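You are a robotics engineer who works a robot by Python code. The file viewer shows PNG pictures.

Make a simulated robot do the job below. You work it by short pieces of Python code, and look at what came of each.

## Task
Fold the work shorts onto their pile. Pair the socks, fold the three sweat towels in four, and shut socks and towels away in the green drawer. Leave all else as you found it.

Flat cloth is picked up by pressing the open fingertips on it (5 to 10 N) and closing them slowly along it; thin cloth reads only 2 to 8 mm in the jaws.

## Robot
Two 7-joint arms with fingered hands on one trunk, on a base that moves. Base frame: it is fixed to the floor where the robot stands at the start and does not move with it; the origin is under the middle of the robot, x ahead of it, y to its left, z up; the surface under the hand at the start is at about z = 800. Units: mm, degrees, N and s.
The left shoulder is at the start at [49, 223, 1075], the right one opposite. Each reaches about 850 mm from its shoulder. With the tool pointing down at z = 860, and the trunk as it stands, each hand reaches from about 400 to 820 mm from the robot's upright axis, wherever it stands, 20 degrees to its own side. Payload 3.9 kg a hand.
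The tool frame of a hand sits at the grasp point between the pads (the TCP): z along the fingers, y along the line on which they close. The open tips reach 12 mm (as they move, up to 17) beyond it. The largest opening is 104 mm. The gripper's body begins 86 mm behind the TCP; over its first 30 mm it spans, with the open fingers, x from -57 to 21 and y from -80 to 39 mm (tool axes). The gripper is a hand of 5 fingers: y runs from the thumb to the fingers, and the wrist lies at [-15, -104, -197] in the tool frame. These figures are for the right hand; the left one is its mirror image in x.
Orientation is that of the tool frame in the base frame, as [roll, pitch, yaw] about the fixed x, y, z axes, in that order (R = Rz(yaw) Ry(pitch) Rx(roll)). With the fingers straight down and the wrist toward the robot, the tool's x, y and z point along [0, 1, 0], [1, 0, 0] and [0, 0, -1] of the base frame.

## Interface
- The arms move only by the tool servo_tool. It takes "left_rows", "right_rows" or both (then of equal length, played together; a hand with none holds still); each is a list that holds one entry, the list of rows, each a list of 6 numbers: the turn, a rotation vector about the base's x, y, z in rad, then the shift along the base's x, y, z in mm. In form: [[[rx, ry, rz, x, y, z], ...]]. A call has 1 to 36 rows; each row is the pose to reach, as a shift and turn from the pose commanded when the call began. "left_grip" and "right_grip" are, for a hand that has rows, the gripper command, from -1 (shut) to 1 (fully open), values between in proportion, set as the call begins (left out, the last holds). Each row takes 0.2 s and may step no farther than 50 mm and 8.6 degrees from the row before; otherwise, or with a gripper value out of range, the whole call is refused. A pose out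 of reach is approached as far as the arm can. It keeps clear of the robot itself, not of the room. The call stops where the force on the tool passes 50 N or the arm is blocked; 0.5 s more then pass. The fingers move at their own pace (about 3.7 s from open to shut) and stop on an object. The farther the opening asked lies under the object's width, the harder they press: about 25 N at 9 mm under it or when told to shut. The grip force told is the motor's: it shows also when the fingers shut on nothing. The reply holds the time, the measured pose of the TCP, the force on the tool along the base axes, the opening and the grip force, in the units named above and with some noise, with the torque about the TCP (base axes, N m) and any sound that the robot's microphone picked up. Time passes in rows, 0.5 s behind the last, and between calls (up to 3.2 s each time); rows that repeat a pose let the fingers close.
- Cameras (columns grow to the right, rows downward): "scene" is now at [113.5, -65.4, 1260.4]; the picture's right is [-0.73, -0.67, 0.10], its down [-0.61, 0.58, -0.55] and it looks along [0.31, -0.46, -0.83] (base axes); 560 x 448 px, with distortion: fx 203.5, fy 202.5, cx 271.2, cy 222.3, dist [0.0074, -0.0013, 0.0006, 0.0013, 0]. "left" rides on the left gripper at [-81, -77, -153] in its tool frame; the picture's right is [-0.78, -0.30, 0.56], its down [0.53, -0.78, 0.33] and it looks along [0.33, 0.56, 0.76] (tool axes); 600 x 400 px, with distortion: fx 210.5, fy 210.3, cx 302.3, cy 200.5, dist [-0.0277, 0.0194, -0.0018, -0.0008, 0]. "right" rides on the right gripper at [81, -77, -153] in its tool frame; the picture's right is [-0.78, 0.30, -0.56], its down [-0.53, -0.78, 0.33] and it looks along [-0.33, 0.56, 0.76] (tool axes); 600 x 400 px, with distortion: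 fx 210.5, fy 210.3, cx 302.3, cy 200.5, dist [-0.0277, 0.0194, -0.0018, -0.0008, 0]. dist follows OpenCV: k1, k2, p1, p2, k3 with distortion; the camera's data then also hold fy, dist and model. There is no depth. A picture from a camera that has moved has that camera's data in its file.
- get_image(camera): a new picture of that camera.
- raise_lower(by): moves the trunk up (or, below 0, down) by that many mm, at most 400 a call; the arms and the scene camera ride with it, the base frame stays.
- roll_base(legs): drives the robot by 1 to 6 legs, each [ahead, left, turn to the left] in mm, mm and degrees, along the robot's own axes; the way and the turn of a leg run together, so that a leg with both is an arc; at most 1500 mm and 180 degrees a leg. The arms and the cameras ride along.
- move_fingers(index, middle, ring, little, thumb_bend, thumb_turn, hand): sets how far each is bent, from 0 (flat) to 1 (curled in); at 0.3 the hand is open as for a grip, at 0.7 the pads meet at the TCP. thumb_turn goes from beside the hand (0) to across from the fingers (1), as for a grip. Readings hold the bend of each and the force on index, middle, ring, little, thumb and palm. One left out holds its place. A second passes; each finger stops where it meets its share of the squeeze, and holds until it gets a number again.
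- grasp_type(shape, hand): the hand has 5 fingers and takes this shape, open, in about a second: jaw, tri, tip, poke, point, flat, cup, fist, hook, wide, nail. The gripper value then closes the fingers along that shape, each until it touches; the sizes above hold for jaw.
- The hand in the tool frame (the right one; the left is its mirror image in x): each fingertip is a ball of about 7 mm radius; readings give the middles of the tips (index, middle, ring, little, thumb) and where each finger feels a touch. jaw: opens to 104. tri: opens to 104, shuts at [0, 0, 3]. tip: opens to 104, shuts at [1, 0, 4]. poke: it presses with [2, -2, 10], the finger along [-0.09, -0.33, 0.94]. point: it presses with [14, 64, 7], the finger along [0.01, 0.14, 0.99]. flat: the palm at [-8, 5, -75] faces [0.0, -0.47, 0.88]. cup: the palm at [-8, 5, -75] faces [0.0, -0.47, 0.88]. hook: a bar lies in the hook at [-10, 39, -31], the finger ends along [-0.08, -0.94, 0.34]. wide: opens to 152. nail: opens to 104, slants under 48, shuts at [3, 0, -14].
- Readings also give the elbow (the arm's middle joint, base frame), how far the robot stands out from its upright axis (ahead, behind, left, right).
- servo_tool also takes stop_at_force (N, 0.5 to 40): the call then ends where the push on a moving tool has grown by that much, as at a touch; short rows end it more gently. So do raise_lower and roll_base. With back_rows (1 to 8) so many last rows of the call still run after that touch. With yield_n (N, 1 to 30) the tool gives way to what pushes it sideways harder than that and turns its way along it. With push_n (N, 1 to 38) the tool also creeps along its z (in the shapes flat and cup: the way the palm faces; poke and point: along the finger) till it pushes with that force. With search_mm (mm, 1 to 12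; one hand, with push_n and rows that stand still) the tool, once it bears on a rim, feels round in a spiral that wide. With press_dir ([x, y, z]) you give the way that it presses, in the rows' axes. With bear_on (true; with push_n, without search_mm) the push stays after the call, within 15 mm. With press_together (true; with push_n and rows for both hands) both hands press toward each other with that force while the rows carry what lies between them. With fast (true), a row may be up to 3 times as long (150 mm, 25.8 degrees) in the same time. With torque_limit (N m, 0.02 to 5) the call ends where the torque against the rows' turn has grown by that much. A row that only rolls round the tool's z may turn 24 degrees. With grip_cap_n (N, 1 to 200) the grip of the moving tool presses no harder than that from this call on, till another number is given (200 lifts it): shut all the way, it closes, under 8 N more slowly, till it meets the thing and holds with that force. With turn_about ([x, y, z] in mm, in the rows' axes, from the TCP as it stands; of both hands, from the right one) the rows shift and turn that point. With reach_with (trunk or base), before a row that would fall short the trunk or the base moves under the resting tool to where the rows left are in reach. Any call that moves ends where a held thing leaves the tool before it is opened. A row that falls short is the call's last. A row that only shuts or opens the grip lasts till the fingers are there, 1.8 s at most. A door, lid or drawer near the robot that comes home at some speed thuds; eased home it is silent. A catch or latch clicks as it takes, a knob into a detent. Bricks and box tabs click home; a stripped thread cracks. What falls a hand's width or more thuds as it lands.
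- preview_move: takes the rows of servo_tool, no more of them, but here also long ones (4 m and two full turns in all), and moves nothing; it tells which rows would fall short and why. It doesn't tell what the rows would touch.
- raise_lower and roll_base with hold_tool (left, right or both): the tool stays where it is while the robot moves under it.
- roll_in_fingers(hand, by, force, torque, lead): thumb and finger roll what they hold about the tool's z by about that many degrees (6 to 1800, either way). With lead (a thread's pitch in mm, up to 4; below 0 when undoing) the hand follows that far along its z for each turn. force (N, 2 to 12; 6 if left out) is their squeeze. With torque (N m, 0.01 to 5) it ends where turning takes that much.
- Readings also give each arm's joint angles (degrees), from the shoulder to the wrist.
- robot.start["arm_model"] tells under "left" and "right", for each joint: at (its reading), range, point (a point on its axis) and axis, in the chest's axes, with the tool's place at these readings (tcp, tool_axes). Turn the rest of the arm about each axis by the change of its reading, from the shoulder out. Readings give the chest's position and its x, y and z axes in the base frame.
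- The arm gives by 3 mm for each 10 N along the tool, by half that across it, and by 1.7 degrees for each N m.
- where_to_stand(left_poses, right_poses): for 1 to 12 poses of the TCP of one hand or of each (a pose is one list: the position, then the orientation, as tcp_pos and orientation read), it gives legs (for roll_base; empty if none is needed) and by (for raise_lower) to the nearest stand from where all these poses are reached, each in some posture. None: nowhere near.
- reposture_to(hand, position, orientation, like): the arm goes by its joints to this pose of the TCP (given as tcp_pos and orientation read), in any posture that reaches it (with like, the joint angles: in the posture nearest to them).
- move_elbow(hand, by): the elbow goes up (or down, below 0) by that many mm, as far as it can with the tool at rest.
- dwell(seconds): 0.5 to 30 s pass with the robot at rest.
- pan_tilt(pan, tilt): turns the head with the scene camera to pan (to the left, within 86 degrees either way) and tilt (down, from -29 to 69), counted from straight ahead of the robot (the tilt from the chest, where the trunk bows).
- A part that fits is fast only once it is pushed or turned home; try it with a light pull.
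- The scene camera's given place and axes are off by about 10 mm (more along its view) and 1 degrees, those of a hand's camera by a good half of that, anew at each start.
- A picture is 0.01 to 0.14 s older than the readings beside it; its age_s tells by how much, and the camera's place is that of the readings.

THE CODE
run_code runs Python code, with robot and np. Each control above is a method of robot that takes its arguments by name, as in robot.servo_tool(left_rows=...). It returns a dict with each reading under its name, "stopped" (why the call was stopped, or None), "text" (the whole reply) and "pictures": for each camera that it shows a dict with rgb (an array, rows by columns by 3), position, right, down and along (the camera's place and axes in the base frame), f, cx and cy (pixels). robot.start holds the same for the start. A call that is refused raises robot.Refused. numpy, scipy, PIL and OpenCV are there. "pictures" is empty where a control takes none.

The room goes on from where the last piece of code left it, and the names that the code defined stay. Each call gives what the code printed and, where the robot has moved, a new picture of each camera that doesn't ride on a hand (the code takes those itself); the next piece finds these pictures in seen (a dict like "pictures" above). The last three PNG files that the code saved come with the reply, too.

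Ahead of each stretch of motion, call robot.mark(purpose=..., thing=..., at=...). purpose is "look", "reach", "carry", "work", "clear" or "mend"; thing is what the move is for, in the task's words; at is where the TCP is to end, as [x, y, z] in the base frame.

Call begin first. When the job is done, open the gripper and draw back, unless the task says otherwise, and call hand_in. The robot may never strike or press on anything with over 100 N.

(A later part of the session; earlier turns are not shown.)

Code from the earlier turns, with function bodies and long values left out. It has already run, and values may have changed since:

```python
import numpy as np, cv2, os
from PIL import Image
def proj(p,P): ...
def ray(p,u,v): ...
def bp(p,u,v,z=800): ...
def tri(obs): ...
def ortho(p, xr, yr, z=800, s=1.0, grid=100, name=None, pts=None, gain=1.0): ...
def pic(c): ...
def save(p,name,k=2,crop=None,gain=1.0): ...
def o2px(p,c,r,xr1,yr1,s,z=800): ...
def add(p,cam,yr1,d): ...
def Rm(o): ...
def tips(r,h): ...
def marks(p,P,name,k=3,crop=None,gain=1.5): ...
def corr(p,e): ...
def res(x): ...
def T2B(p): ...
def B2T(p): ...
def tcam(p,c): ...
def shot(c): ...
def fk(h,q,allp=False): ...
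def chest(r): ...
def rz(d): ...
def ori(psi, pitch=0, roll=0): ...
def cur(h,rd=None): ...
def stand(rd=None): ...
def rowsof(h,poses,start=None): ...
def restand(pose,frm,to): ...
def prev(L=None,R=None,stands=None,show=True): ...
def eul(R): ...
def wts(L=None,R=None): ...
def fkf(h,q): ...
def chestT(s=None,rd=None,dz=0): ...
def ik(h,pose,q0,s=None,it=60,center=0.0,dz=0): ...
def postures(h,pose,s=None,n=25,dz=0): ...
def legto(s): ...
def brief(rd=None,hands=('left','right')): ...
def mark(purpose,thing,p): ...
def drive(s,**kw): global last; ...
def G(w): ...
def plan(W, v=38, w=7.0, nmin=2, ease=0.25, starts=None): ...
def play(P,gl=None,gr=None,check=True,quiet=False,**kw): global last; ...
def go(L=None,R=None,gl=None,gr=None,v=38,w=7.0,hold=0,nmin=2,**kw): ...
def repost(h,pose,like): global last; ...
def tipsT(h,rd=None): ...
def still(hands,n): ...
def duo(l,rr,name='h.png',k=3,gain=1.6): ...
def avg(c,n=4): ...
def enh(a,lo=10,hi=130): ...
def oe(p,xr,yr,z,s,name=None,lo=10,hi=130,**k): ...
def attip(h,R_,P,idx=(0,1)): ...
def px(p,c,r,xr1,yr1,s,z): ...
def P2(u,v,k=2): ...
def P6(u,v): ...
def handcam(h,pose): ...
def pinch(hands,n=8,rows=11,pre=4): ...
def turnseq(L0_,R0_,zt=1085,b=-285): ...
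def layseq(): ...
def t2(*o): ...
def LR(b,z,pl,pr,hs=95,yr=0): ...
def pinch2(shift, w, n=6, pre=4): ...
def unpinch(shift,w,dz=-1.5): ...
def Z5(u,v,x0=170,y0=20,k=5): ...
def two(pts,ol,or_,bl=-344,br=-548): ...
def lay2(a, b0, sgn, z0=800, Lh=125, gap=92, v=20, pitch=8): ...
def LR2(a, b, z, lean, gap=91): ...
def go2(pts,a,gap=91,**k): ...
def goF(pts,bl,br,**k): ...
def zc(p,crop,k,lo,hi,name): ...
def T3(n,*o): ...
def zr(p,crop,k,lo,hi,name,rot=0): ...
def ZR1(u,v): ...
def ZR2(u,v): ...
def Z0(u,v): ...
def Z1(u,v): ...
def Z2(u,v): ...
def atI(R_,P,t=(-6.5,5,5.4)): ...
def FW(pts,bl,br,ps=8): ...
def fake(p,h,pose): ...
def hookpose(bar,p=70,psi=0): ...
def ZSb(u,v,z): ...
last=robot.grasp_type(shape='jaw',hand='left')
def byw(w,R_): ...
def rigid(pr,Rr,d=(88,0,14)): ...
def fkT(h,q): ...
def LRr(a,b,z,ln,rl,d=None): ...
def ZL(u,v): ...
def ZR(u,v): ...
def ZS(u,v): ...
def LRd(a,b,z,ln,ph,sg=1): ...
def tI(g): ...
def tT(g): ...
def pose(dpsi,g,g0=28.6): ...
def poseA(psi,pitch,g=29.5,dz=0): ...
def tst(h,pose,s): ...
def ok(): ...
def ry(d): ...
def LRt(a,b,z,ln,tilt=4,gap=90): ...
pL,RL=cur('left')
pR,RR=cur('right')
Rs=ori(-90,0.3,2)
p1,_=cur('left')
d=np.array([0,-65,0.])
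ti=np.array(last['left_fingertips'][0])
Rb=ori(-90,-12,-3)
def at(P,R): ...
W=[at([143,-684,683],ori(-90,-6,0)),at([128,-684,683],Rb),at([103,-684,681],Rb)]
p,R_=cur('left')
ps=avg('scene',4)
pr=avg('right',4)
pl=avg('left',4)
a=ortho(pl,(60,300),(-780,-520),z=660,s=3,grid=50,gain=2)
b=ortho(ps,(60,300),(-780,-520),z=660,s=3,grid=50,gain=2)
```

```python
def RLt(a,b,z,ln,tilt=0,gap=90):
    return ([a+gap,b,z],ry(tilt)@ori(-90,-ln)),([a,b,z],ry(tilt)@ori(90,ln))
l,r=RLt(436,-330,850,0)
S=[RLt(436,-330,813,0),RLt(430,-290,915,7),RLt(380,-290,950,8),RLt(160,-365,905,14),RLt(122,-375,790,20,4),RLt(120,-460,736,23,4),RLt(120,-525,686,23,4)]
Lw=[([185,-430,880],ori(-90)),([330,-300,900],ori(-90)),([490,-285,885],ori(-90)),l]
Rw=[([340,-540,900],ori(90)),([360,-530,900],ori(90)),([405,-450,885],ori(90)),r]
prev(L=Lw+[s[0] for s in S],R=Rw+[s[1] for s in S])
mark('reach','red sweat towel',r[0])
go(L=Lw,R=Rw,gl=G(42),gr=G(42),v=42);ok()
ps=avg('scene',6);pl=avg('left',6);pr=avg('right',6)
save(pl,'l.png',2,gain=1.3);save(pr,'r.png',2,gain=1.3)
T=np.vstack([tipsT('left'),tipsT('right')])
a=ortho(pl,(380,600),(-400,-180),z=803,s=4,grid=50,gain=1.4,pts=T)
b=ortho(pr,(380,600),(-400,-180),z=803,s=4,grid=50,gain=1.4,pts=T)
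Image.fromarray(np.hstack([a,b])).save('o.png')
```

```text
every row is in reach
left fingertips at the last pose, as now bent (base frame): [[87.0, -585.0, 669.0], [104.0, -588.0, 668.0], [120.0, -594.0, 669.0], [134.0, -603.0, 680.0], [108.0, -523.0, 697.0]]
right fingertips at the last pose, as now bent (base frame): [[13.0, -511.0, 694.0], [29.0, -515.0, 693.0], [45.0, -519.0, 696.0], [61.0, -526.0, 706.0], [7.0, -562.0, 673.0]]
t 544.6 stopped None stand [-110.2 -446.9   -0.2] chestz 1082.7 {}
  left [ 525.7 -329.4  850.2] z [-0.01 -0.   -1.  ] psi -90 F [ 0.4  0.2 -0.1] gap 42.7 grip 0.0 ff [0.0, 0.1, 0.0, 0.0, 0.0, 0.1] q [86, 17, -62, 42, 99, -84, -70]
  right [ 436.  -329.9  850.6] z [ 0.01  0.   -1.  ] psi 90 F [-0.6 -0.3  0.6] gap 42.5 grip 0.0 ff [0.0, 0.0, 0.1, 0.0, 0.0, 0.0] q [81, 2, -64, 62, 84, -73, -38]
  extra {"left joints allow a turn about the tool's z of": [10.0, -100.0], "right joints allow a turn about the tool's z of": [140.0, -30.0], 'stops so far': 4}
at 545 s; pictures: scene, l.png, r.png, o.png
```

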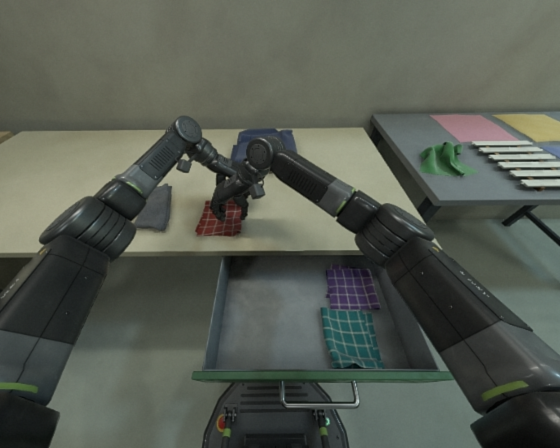

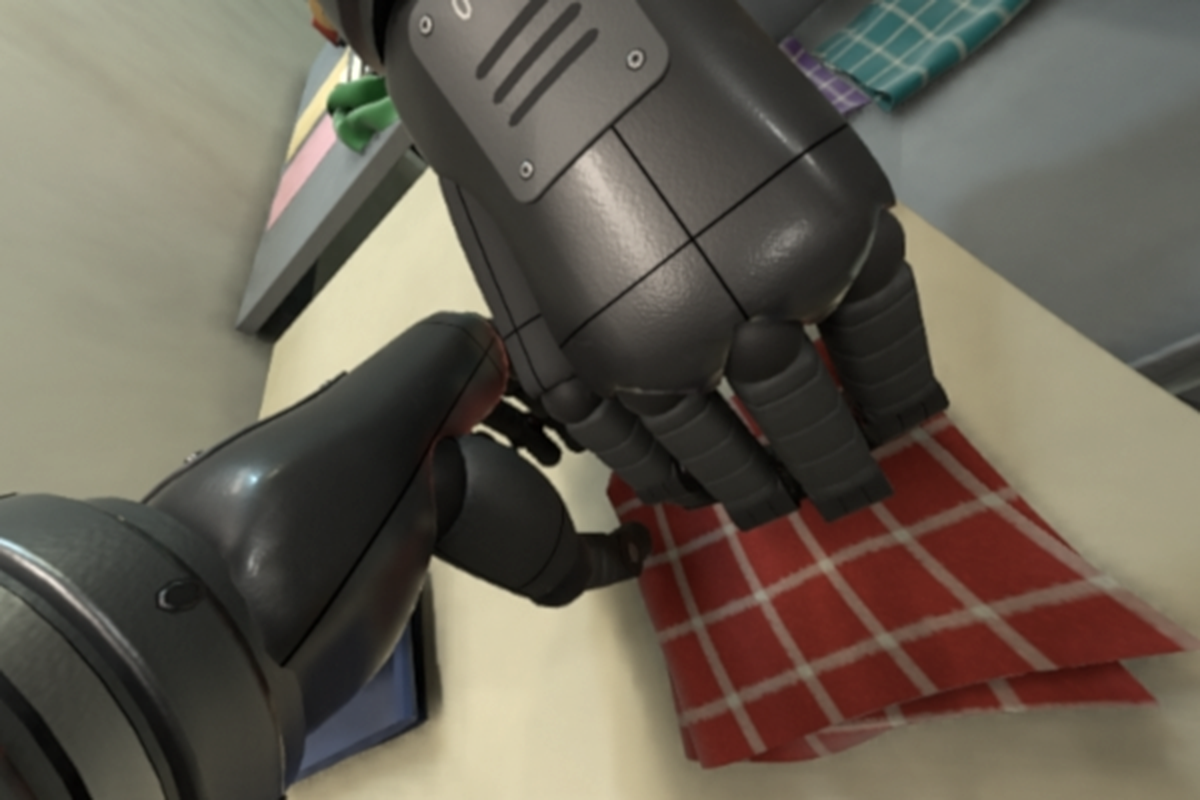

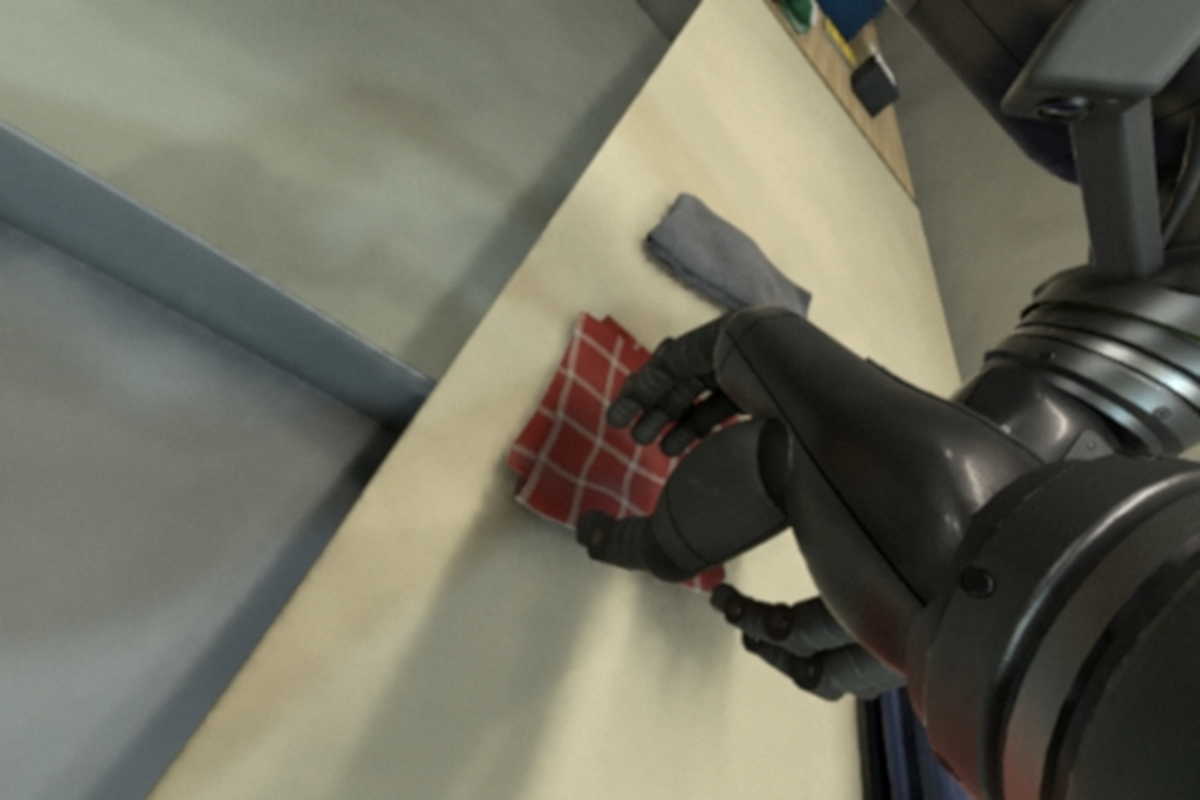

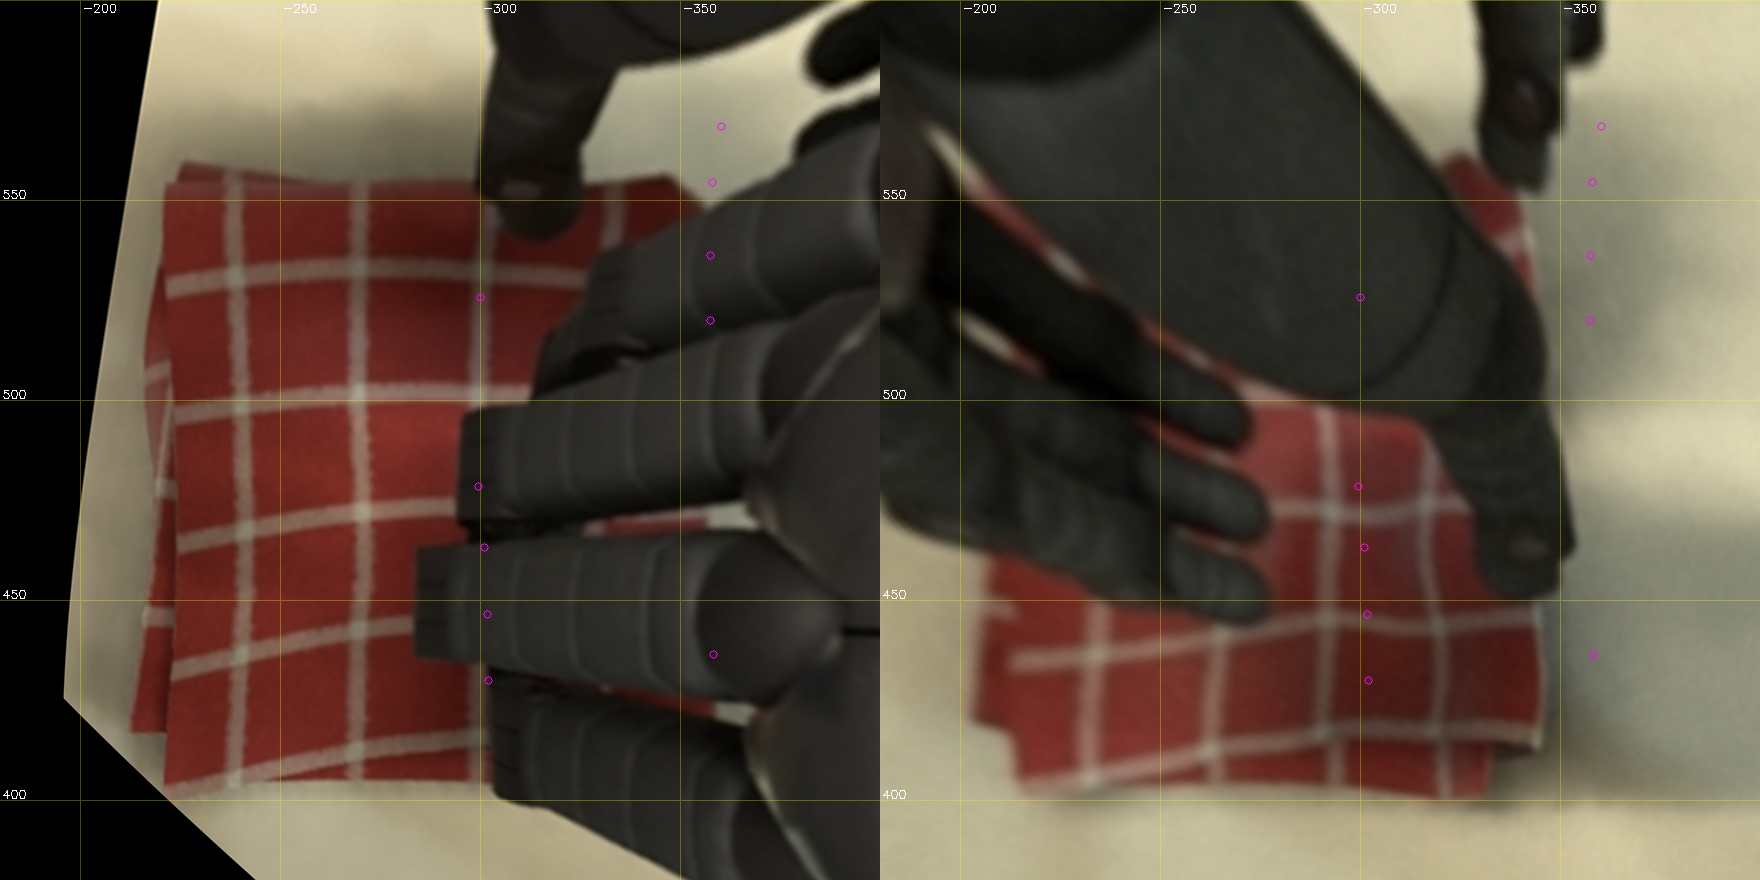

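```python
l,r=RLt(439,-331,818,0)
go(L=[l],R=[r],v=14);ok()
pinch2({'left':0,'right':0},42,n=7,pre=5);ok()
mark('carry','red sweat towel',[121,-500,686])
S=[RLt(438,-328,835,0),RLt(437,-314,872,4)]
go(L=[s[0] for s in S],R=[s[1] for s in S],v=18);ok()
ps=avg('scene',4);pl=avg('left',4);pr=avg('right',4)
save(pl,'l.png',2,gain=1.3);save(pr,'r.png',2,gain=1.3);save(ps,'s.png',6,crop=(160,150,310,260),gain=1.3)
```

```text
t 545.7 stopped None stand [-110.2 -446.9   -0.2] chestz 1082.7 {}
  left [ 528.7 -331.3  818.3] z [ 0. -0. -1.] psi -90 F [0.4 0.3 0.1] gap 42.7 grip 0.0 ff [0.0, 0.1, 0.1, 0.1, 0.0, 0.1] q [83, 16, -61, 39, 97, -82, -73]
  right [ 439.1 -330.6  817.9] z [-0.01  0.   -1.  ] psi 90 F [-0.4 -0.1  0.5] gap 42.5 grip 0.0 ff [0.1, 0.0, 0.0, 0.0, 0.1, 0.1] q [78, 1, -64, 59, 84, -71, -41]
  extra {"left joints allow a turn about the tool's z of": [10.0, -90.0], "right joints allow a turn about the tool's z of": [140.0, -30.0], 'stops so far': 4}
t 551.8 stopped None stand [-110.2 -446.9   -0.2] chestz 1082.7 {}
  left [ 528.7 -332.7  813.4] z [ 0. -0. -1.] psi -90 F [-0.7 -1.2  7.9] gap 0.0 grip 24.8 ff [0.1, 0.0, 0.1, 0.0, 0.0, 0.0] q [83, 15, -61, 38, 97, -82, -74]
  right [ 438.9 -331.3  816. ] z [ 0.  0. -1.] psi 90 F [1.7 0.1 5.6] gap 0.0 grip 25.0 ff [0.0, 0.0, 0.0, 0.0, 0.1, 0.1] q [78, 1, -64, 59, 84, -71, -41]
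  extra {'left_mean force': [-0.45, -0.2, 6.78], 'right_mean force': [1.1, -1.03, 7.11], "left joints allow a turn about the tool's z of": [10.0, -90.0], "right joints allow a turn about the tool's z of": [140.0, -30.0], 'stops so far': 4}
t 553.2 stopped None stand [-110.2 -446.9   -0.2] chestz 1082.7 {}
  left [ 526.6 -312.3  868. ] z [-0.    0.07 -1.  ] psi -90 F [-0.1 -0.1 -0.5] gap 0.0 grip 24.8 ff [0.0, 0.0, 0.0, 0.1, 0.1, 0.0] q [88, 18, -61, 42, 95, -88, -68]
  right [ 437.5 -313.5  869. ] z [-0.    0.07 -1.  ] psi 90 F [-0.3  0.   0.4] gap 0.0 grip 24.6 ff [0.1, 0.1, 0.0, 0.1, 0.1, 0.0] q [81, 0, -61, 60, 85, -73, -39]
  extra {"left joints allow a turn about the tool's z of": [10.0, -90.0], "right joints allow a turn about the tool's z of": [140.0, -30.0], 'stops so far': 4}
at 553 s; pictures: scene, l.png, r.png, s.png
```

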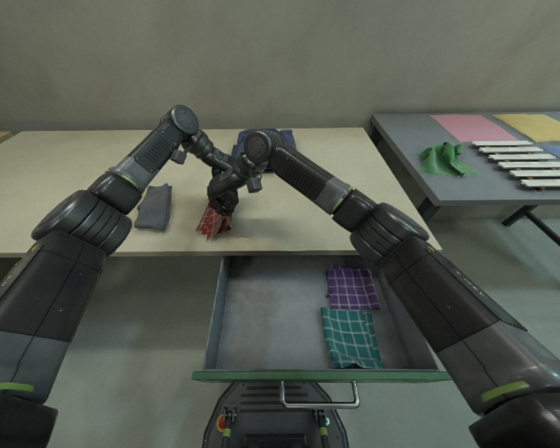

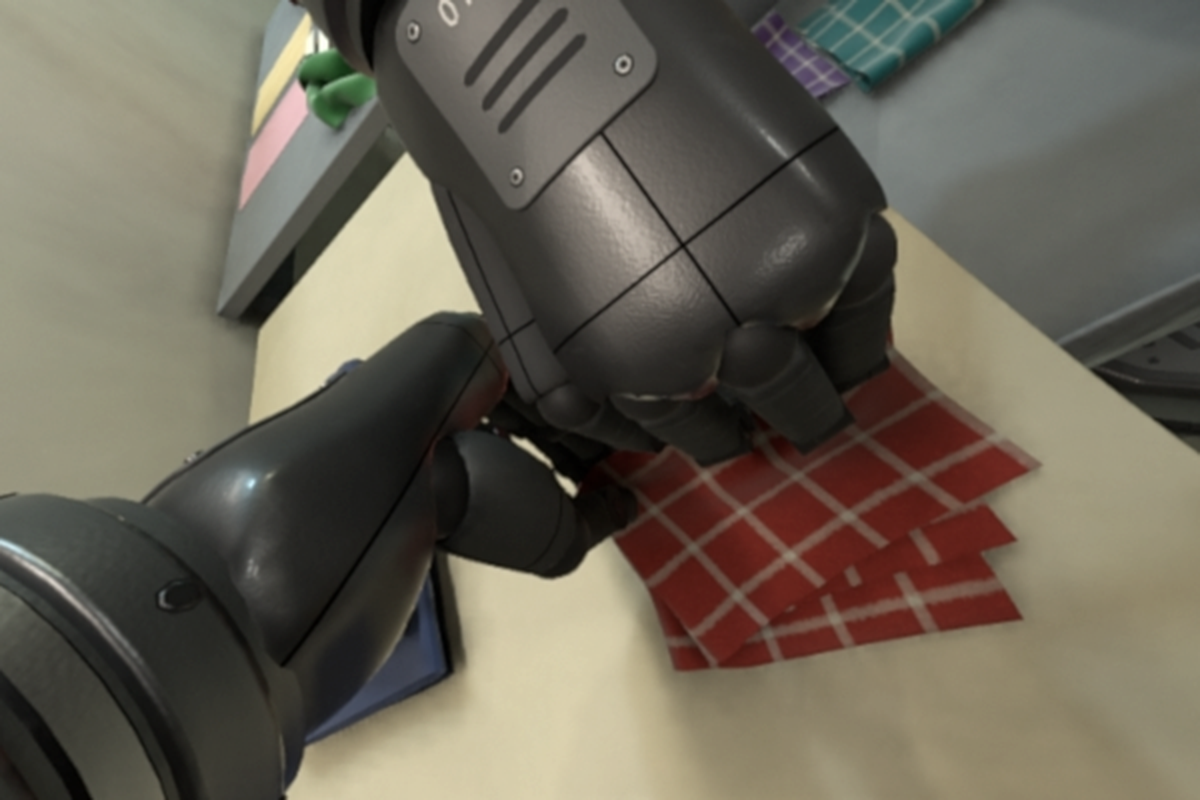

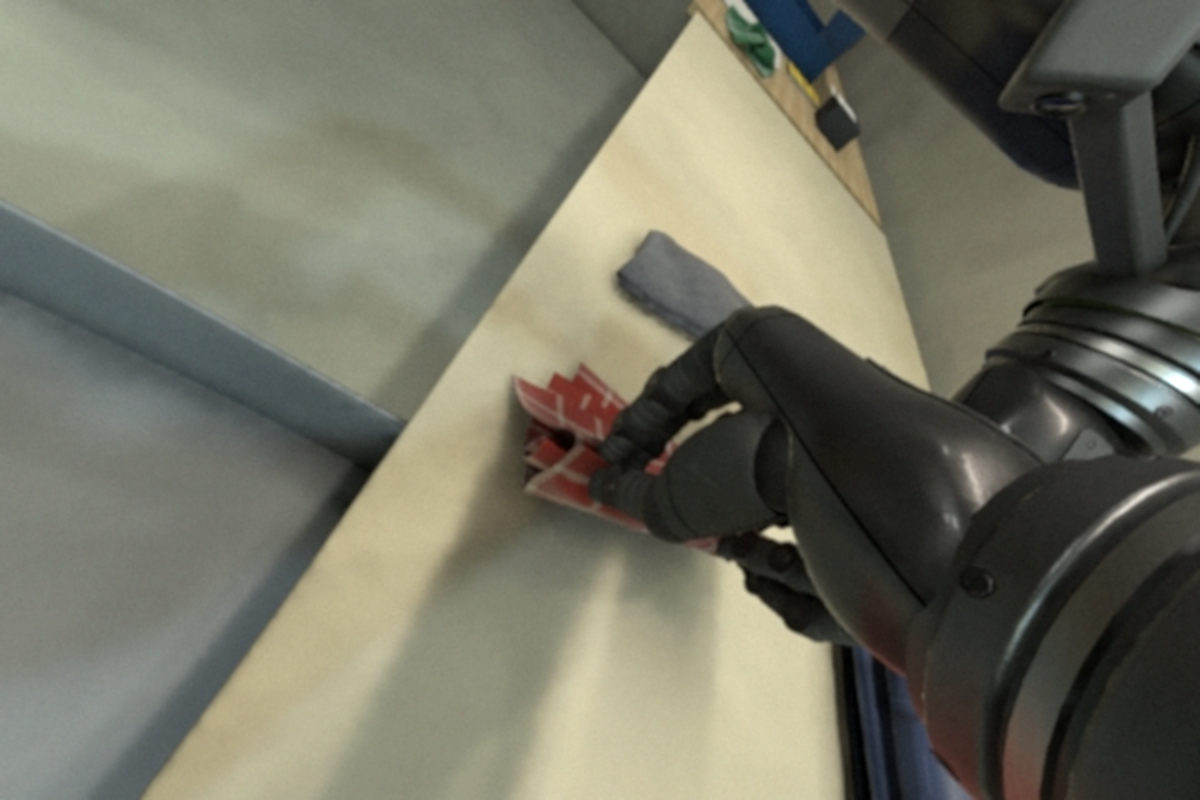

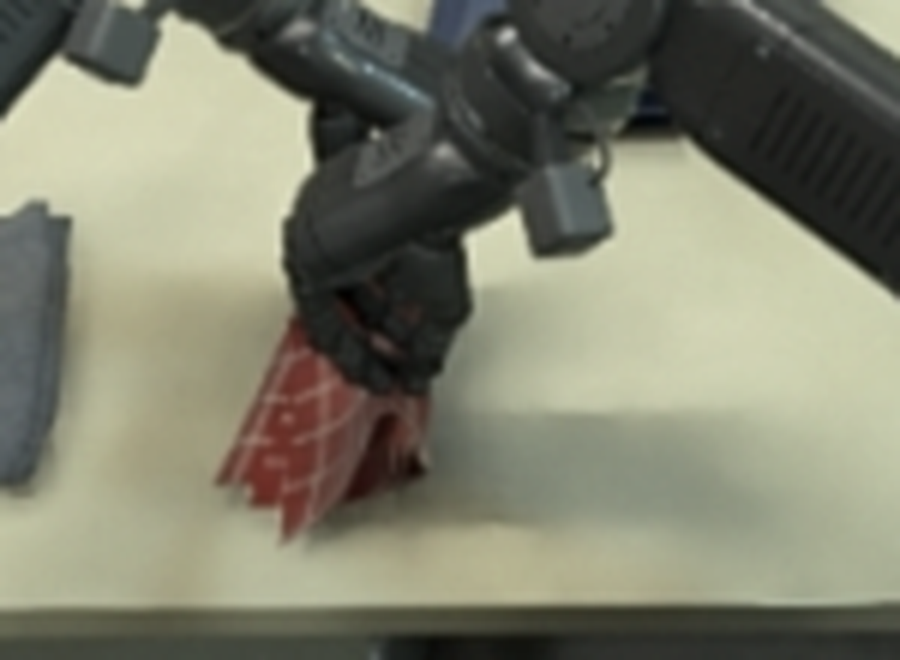

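```python
ps=avg('scene',8);pl=avg('left',8);pr=avg('right',8)
zr(pr,(235,165,375,295),8,5,170,'r.png');zr(ps,(185,190,245,250),16,10,190,'s.png')
a=ortho(pl,(380,600),(-400,-180),z=803,s=4,grid=50,gain=1.6)
b=ortho(pr,(380,600),(-400,-180),z=803,s=4,grid=50,gain=1.6)
Image.fromarray(np.hstack([a,b])).save('o.png')
```

```text
at 553 s; pictures: r.png, s.png, o.png
```

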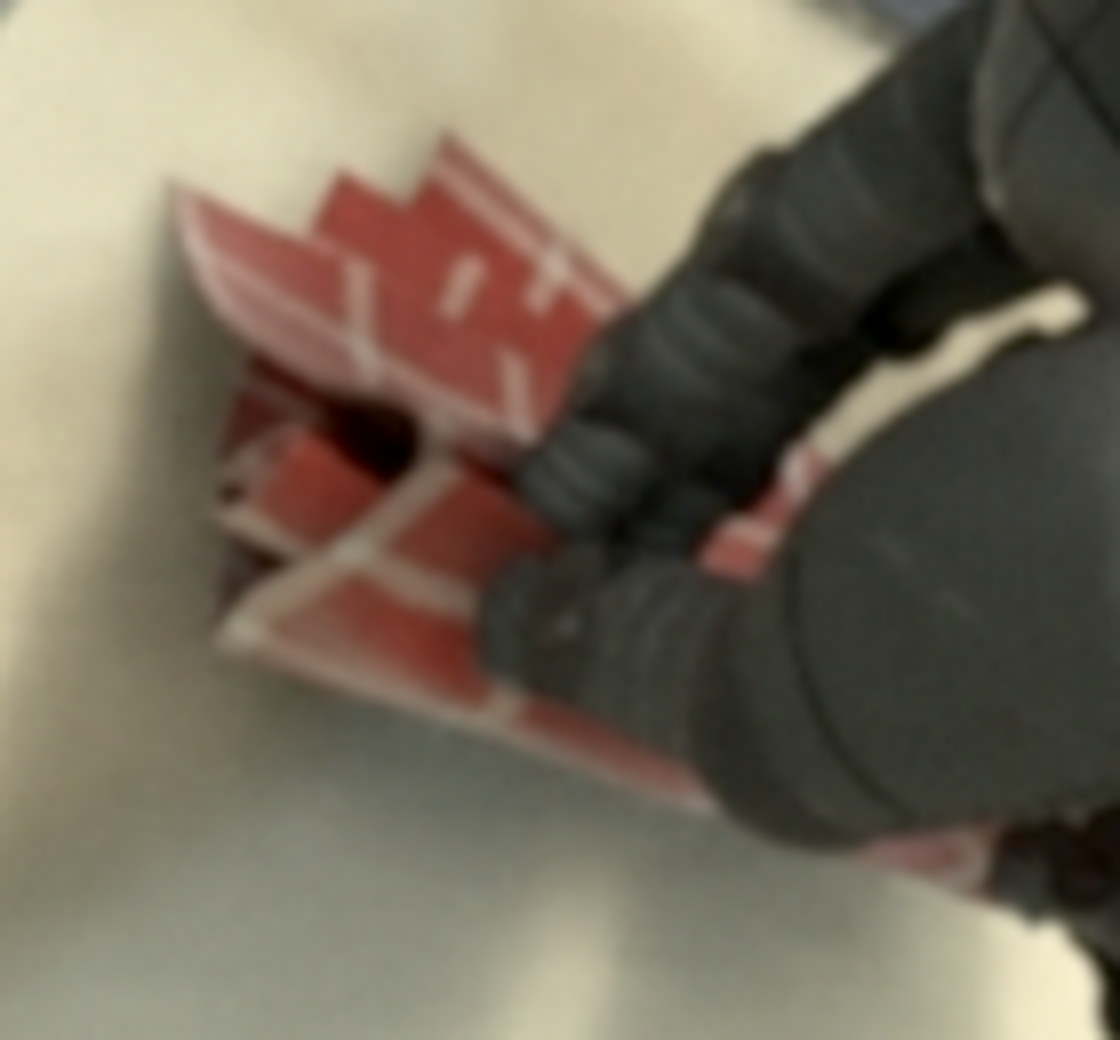

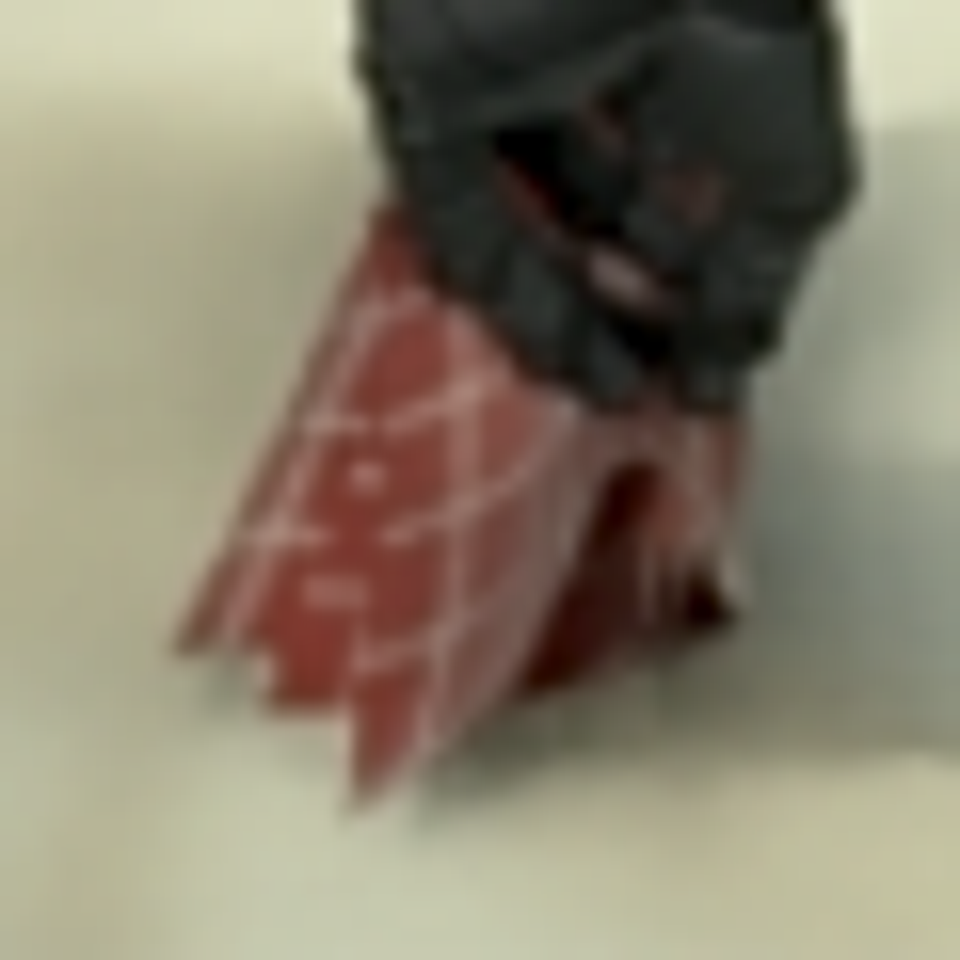

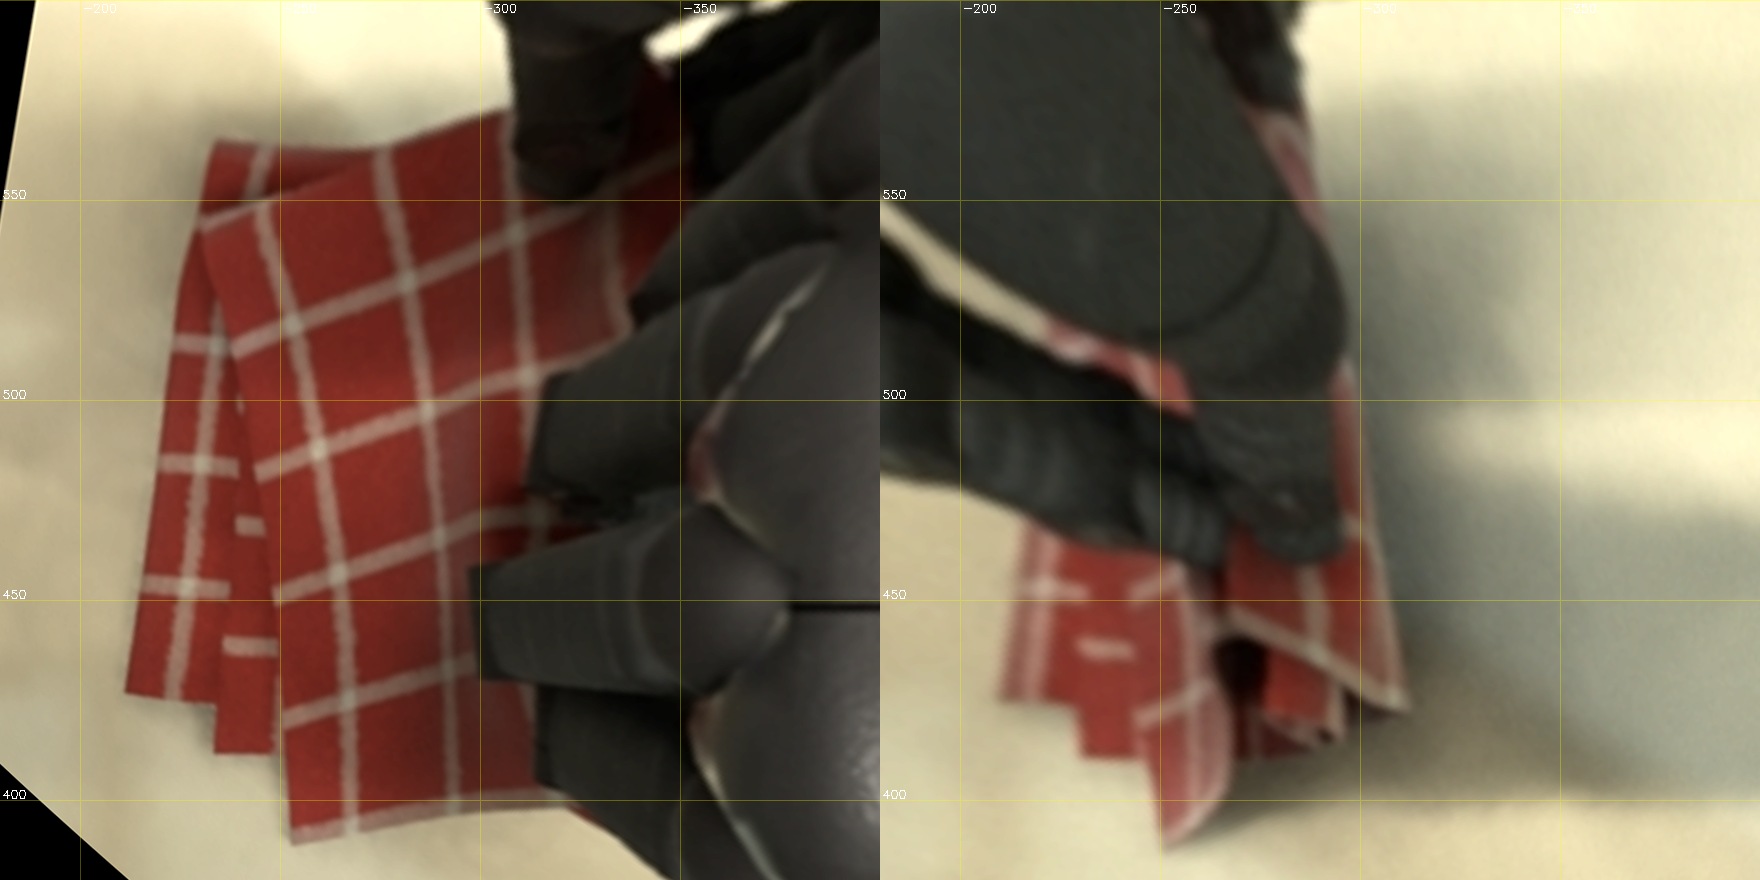

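```python
def RL2(bn,zn,bf,zf,ln,an=438,af=526):
    return ([af,bf,zf],ori(-90,-ln)),([an,bn,zn],ori(90,ln))
mark('mend','red sweat towel',[439,-310,817])
S=[RL2(-285,892,-293,890,6),RL2(-238,901,-262,899,8)]
go(L=[s[0] for s in S],R=[s[1] for s in S],v=16);ok()
ps=avg('scene',6);pl=avg('left',6);pr=avg('right',6)
save(pl,'l.png',2,gain=1.3);zr(ps,(175,175,255,255),12,10,190,'s.png')
a=ortho(pl,(370,590),(-380,-160),z=803,s=4,grid=50,gain=1.6)
b=ortho(pr,(370,590),(-380,-160),z=803,s=4,grid=50,gain=1.6)
Image.fromarray(np.hstack([a,b])).save('o.png')
```

```text
t 554.9 stopped None stand [-110.2 -446.9   -0.2] chestz 1082.3 {}
  left [ 526.5 -262.7  898.7] z [-0.    0.14 -0.99] psi -90 F [-0.3  0.3 -0.3] gap 0.0 grip 25.1 ff [0.1, 0.1, 0.1, 0.0, 0.0, 0.1] q [92, 21, -62, 41, 94, -93, -70]
  right [ 437.9 -238.1  899.7] z [ 0.    0.14 -0.99] psi 90 F [-0.3 -0.4  0.3] gap 0.0 grip 24.6 ff [0.0, 0.0, 0.1, 0.0, 0.0, 0.0] q [91, -8, -74, 48, 101, -62, -41]
  extra {"left joints allow a turn about the tool's z of": [10.0, -80.0], "right joints allow a turn about the tool's z of": [110.0, -20.0], 'stops so far': 4}
at 555 s; pictures: scene, l.png, s.png, o.png
```

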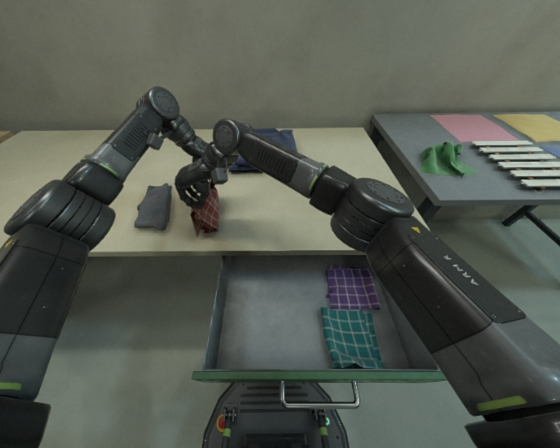

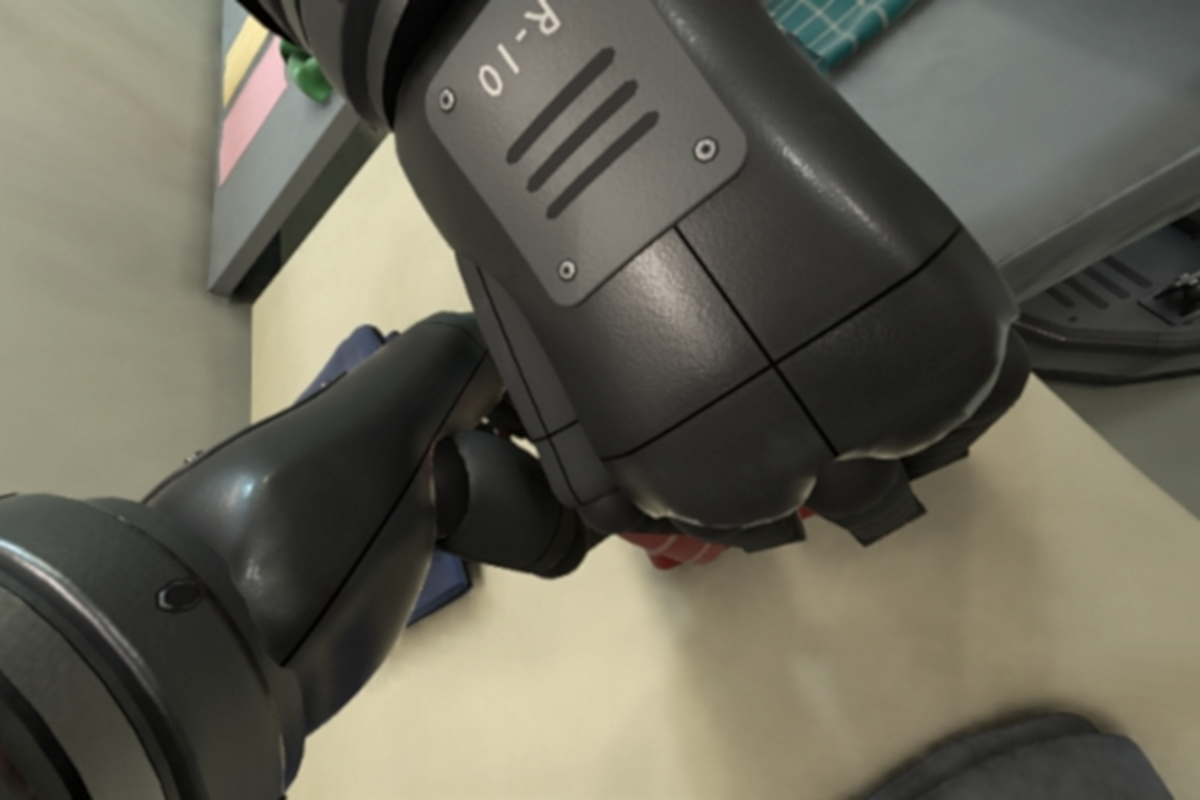

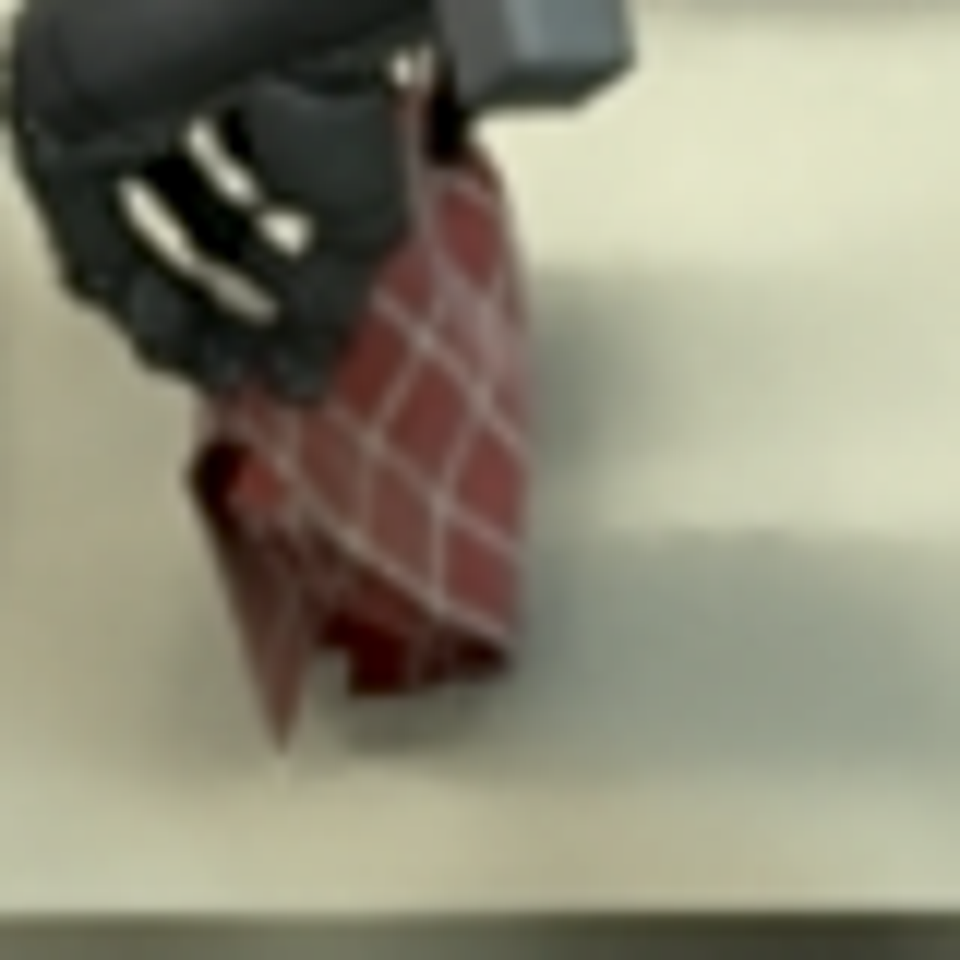

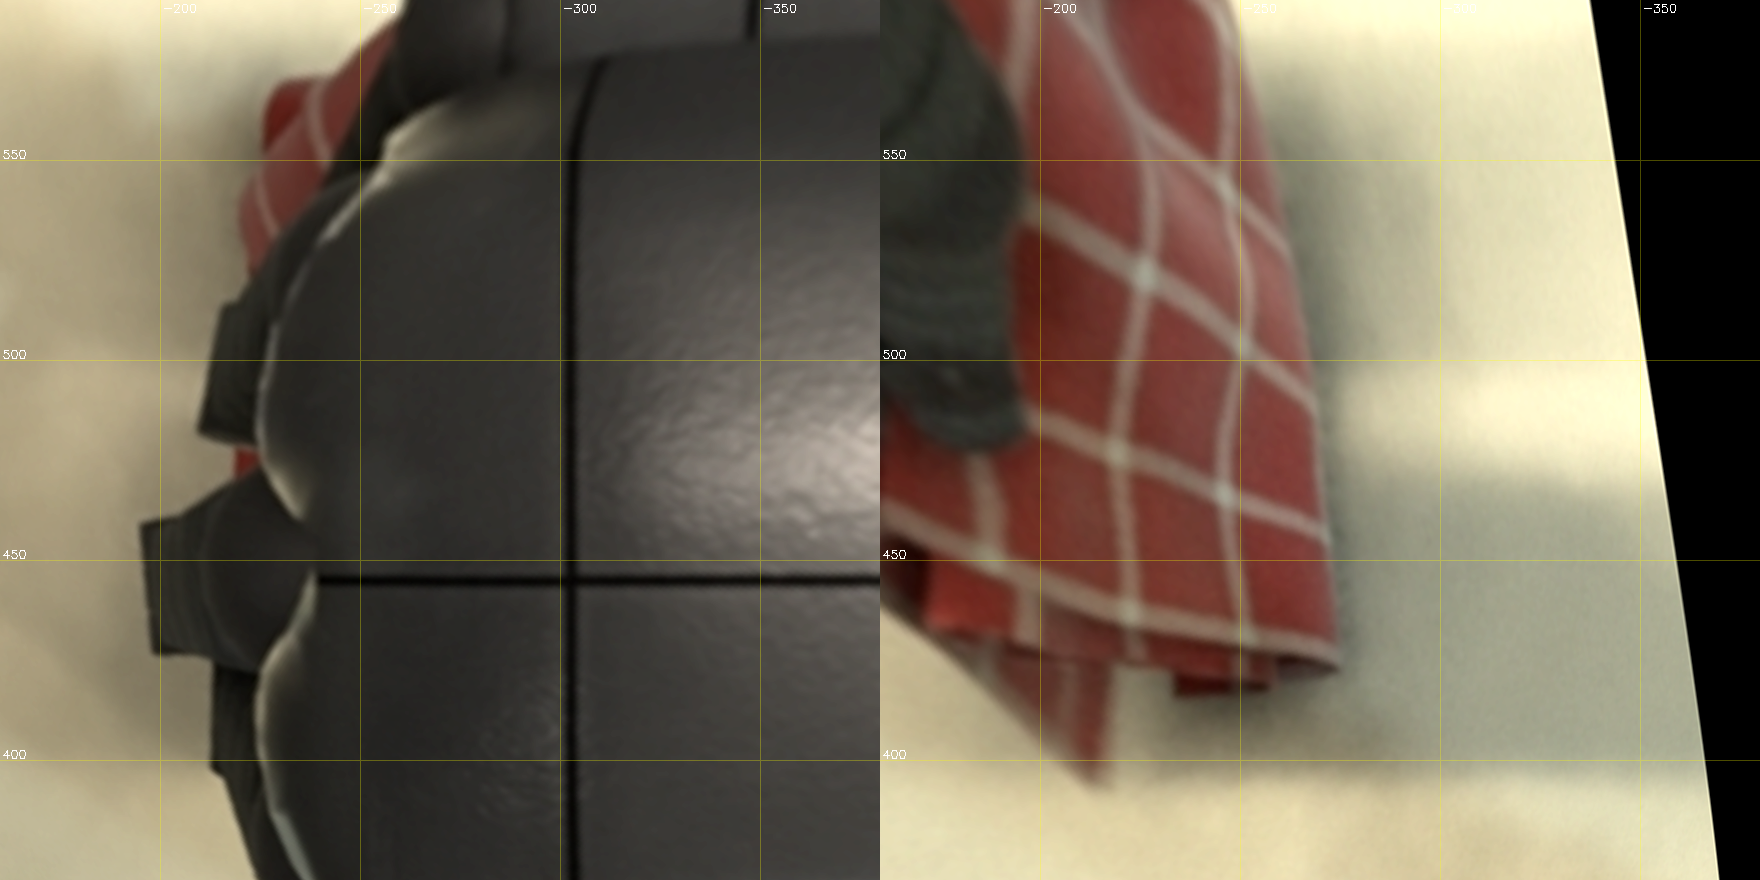

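```python
S=[RL2(-250,886,-274,886,10),RL2(-282,858,-305,858,12),RL2(-303,832,-326,834,12,439,527),RL2(-309,822,-332,826,12,439,527)]
go(L=[s[0] for s in S],R=[s[1] for s in S],v=16);ok()
ps=avg('scene',6);pl=avg('left',6);pr=avg('right',6)
save(pr,'r.png',2,gain=1.3);zr(ps,(180,180,260,260),12,10,190,'s.png')
a=ortho(pl,(370,590),(-390,-170),z=803,s=4,grid=50,gain=1.6)
b=ortho(pr,(370,590),(-390,-170),z=803,s=4,grid=50,gain=1.6)
Image.fromarray(np.hstack([a,b])).save('o.png')
```

```text
t 557.4 stopped None stand [-110.2 -446.9   -0.2] chestz 1082.0 {}
  left [ 526.8 -332.2  826.5] z [ 0.01  0.21 -0.98] psi -90 F [-0.1  0.5  0. ] gap 0.0 grip 25.4 ff [0.0, 0.1, 0.1, 0.0, 0.0, 0.0] q [86, 13, -65, 41, 88, -85, -66]
  right [ 439.1 -309.3  822.8] z [-0.    0.21 -0.98] psi 90 F [-0.1 -0.1  1.1] gap 0.0 grip 25.0 ff [0.0, 0.0, 0.0, 0.1, 0.1, 0.0] q [82, 6, -78, 61, 106, -54, -48]
  extra {"left joints allow a turn about the tool's z of": [10.0, -80.0], "right joints allow a turn about the tool's z of": [140.0, -30.0], 'stops so far': 4}
at 557 s; pictures: scene, r.png, s.png, o.png
```

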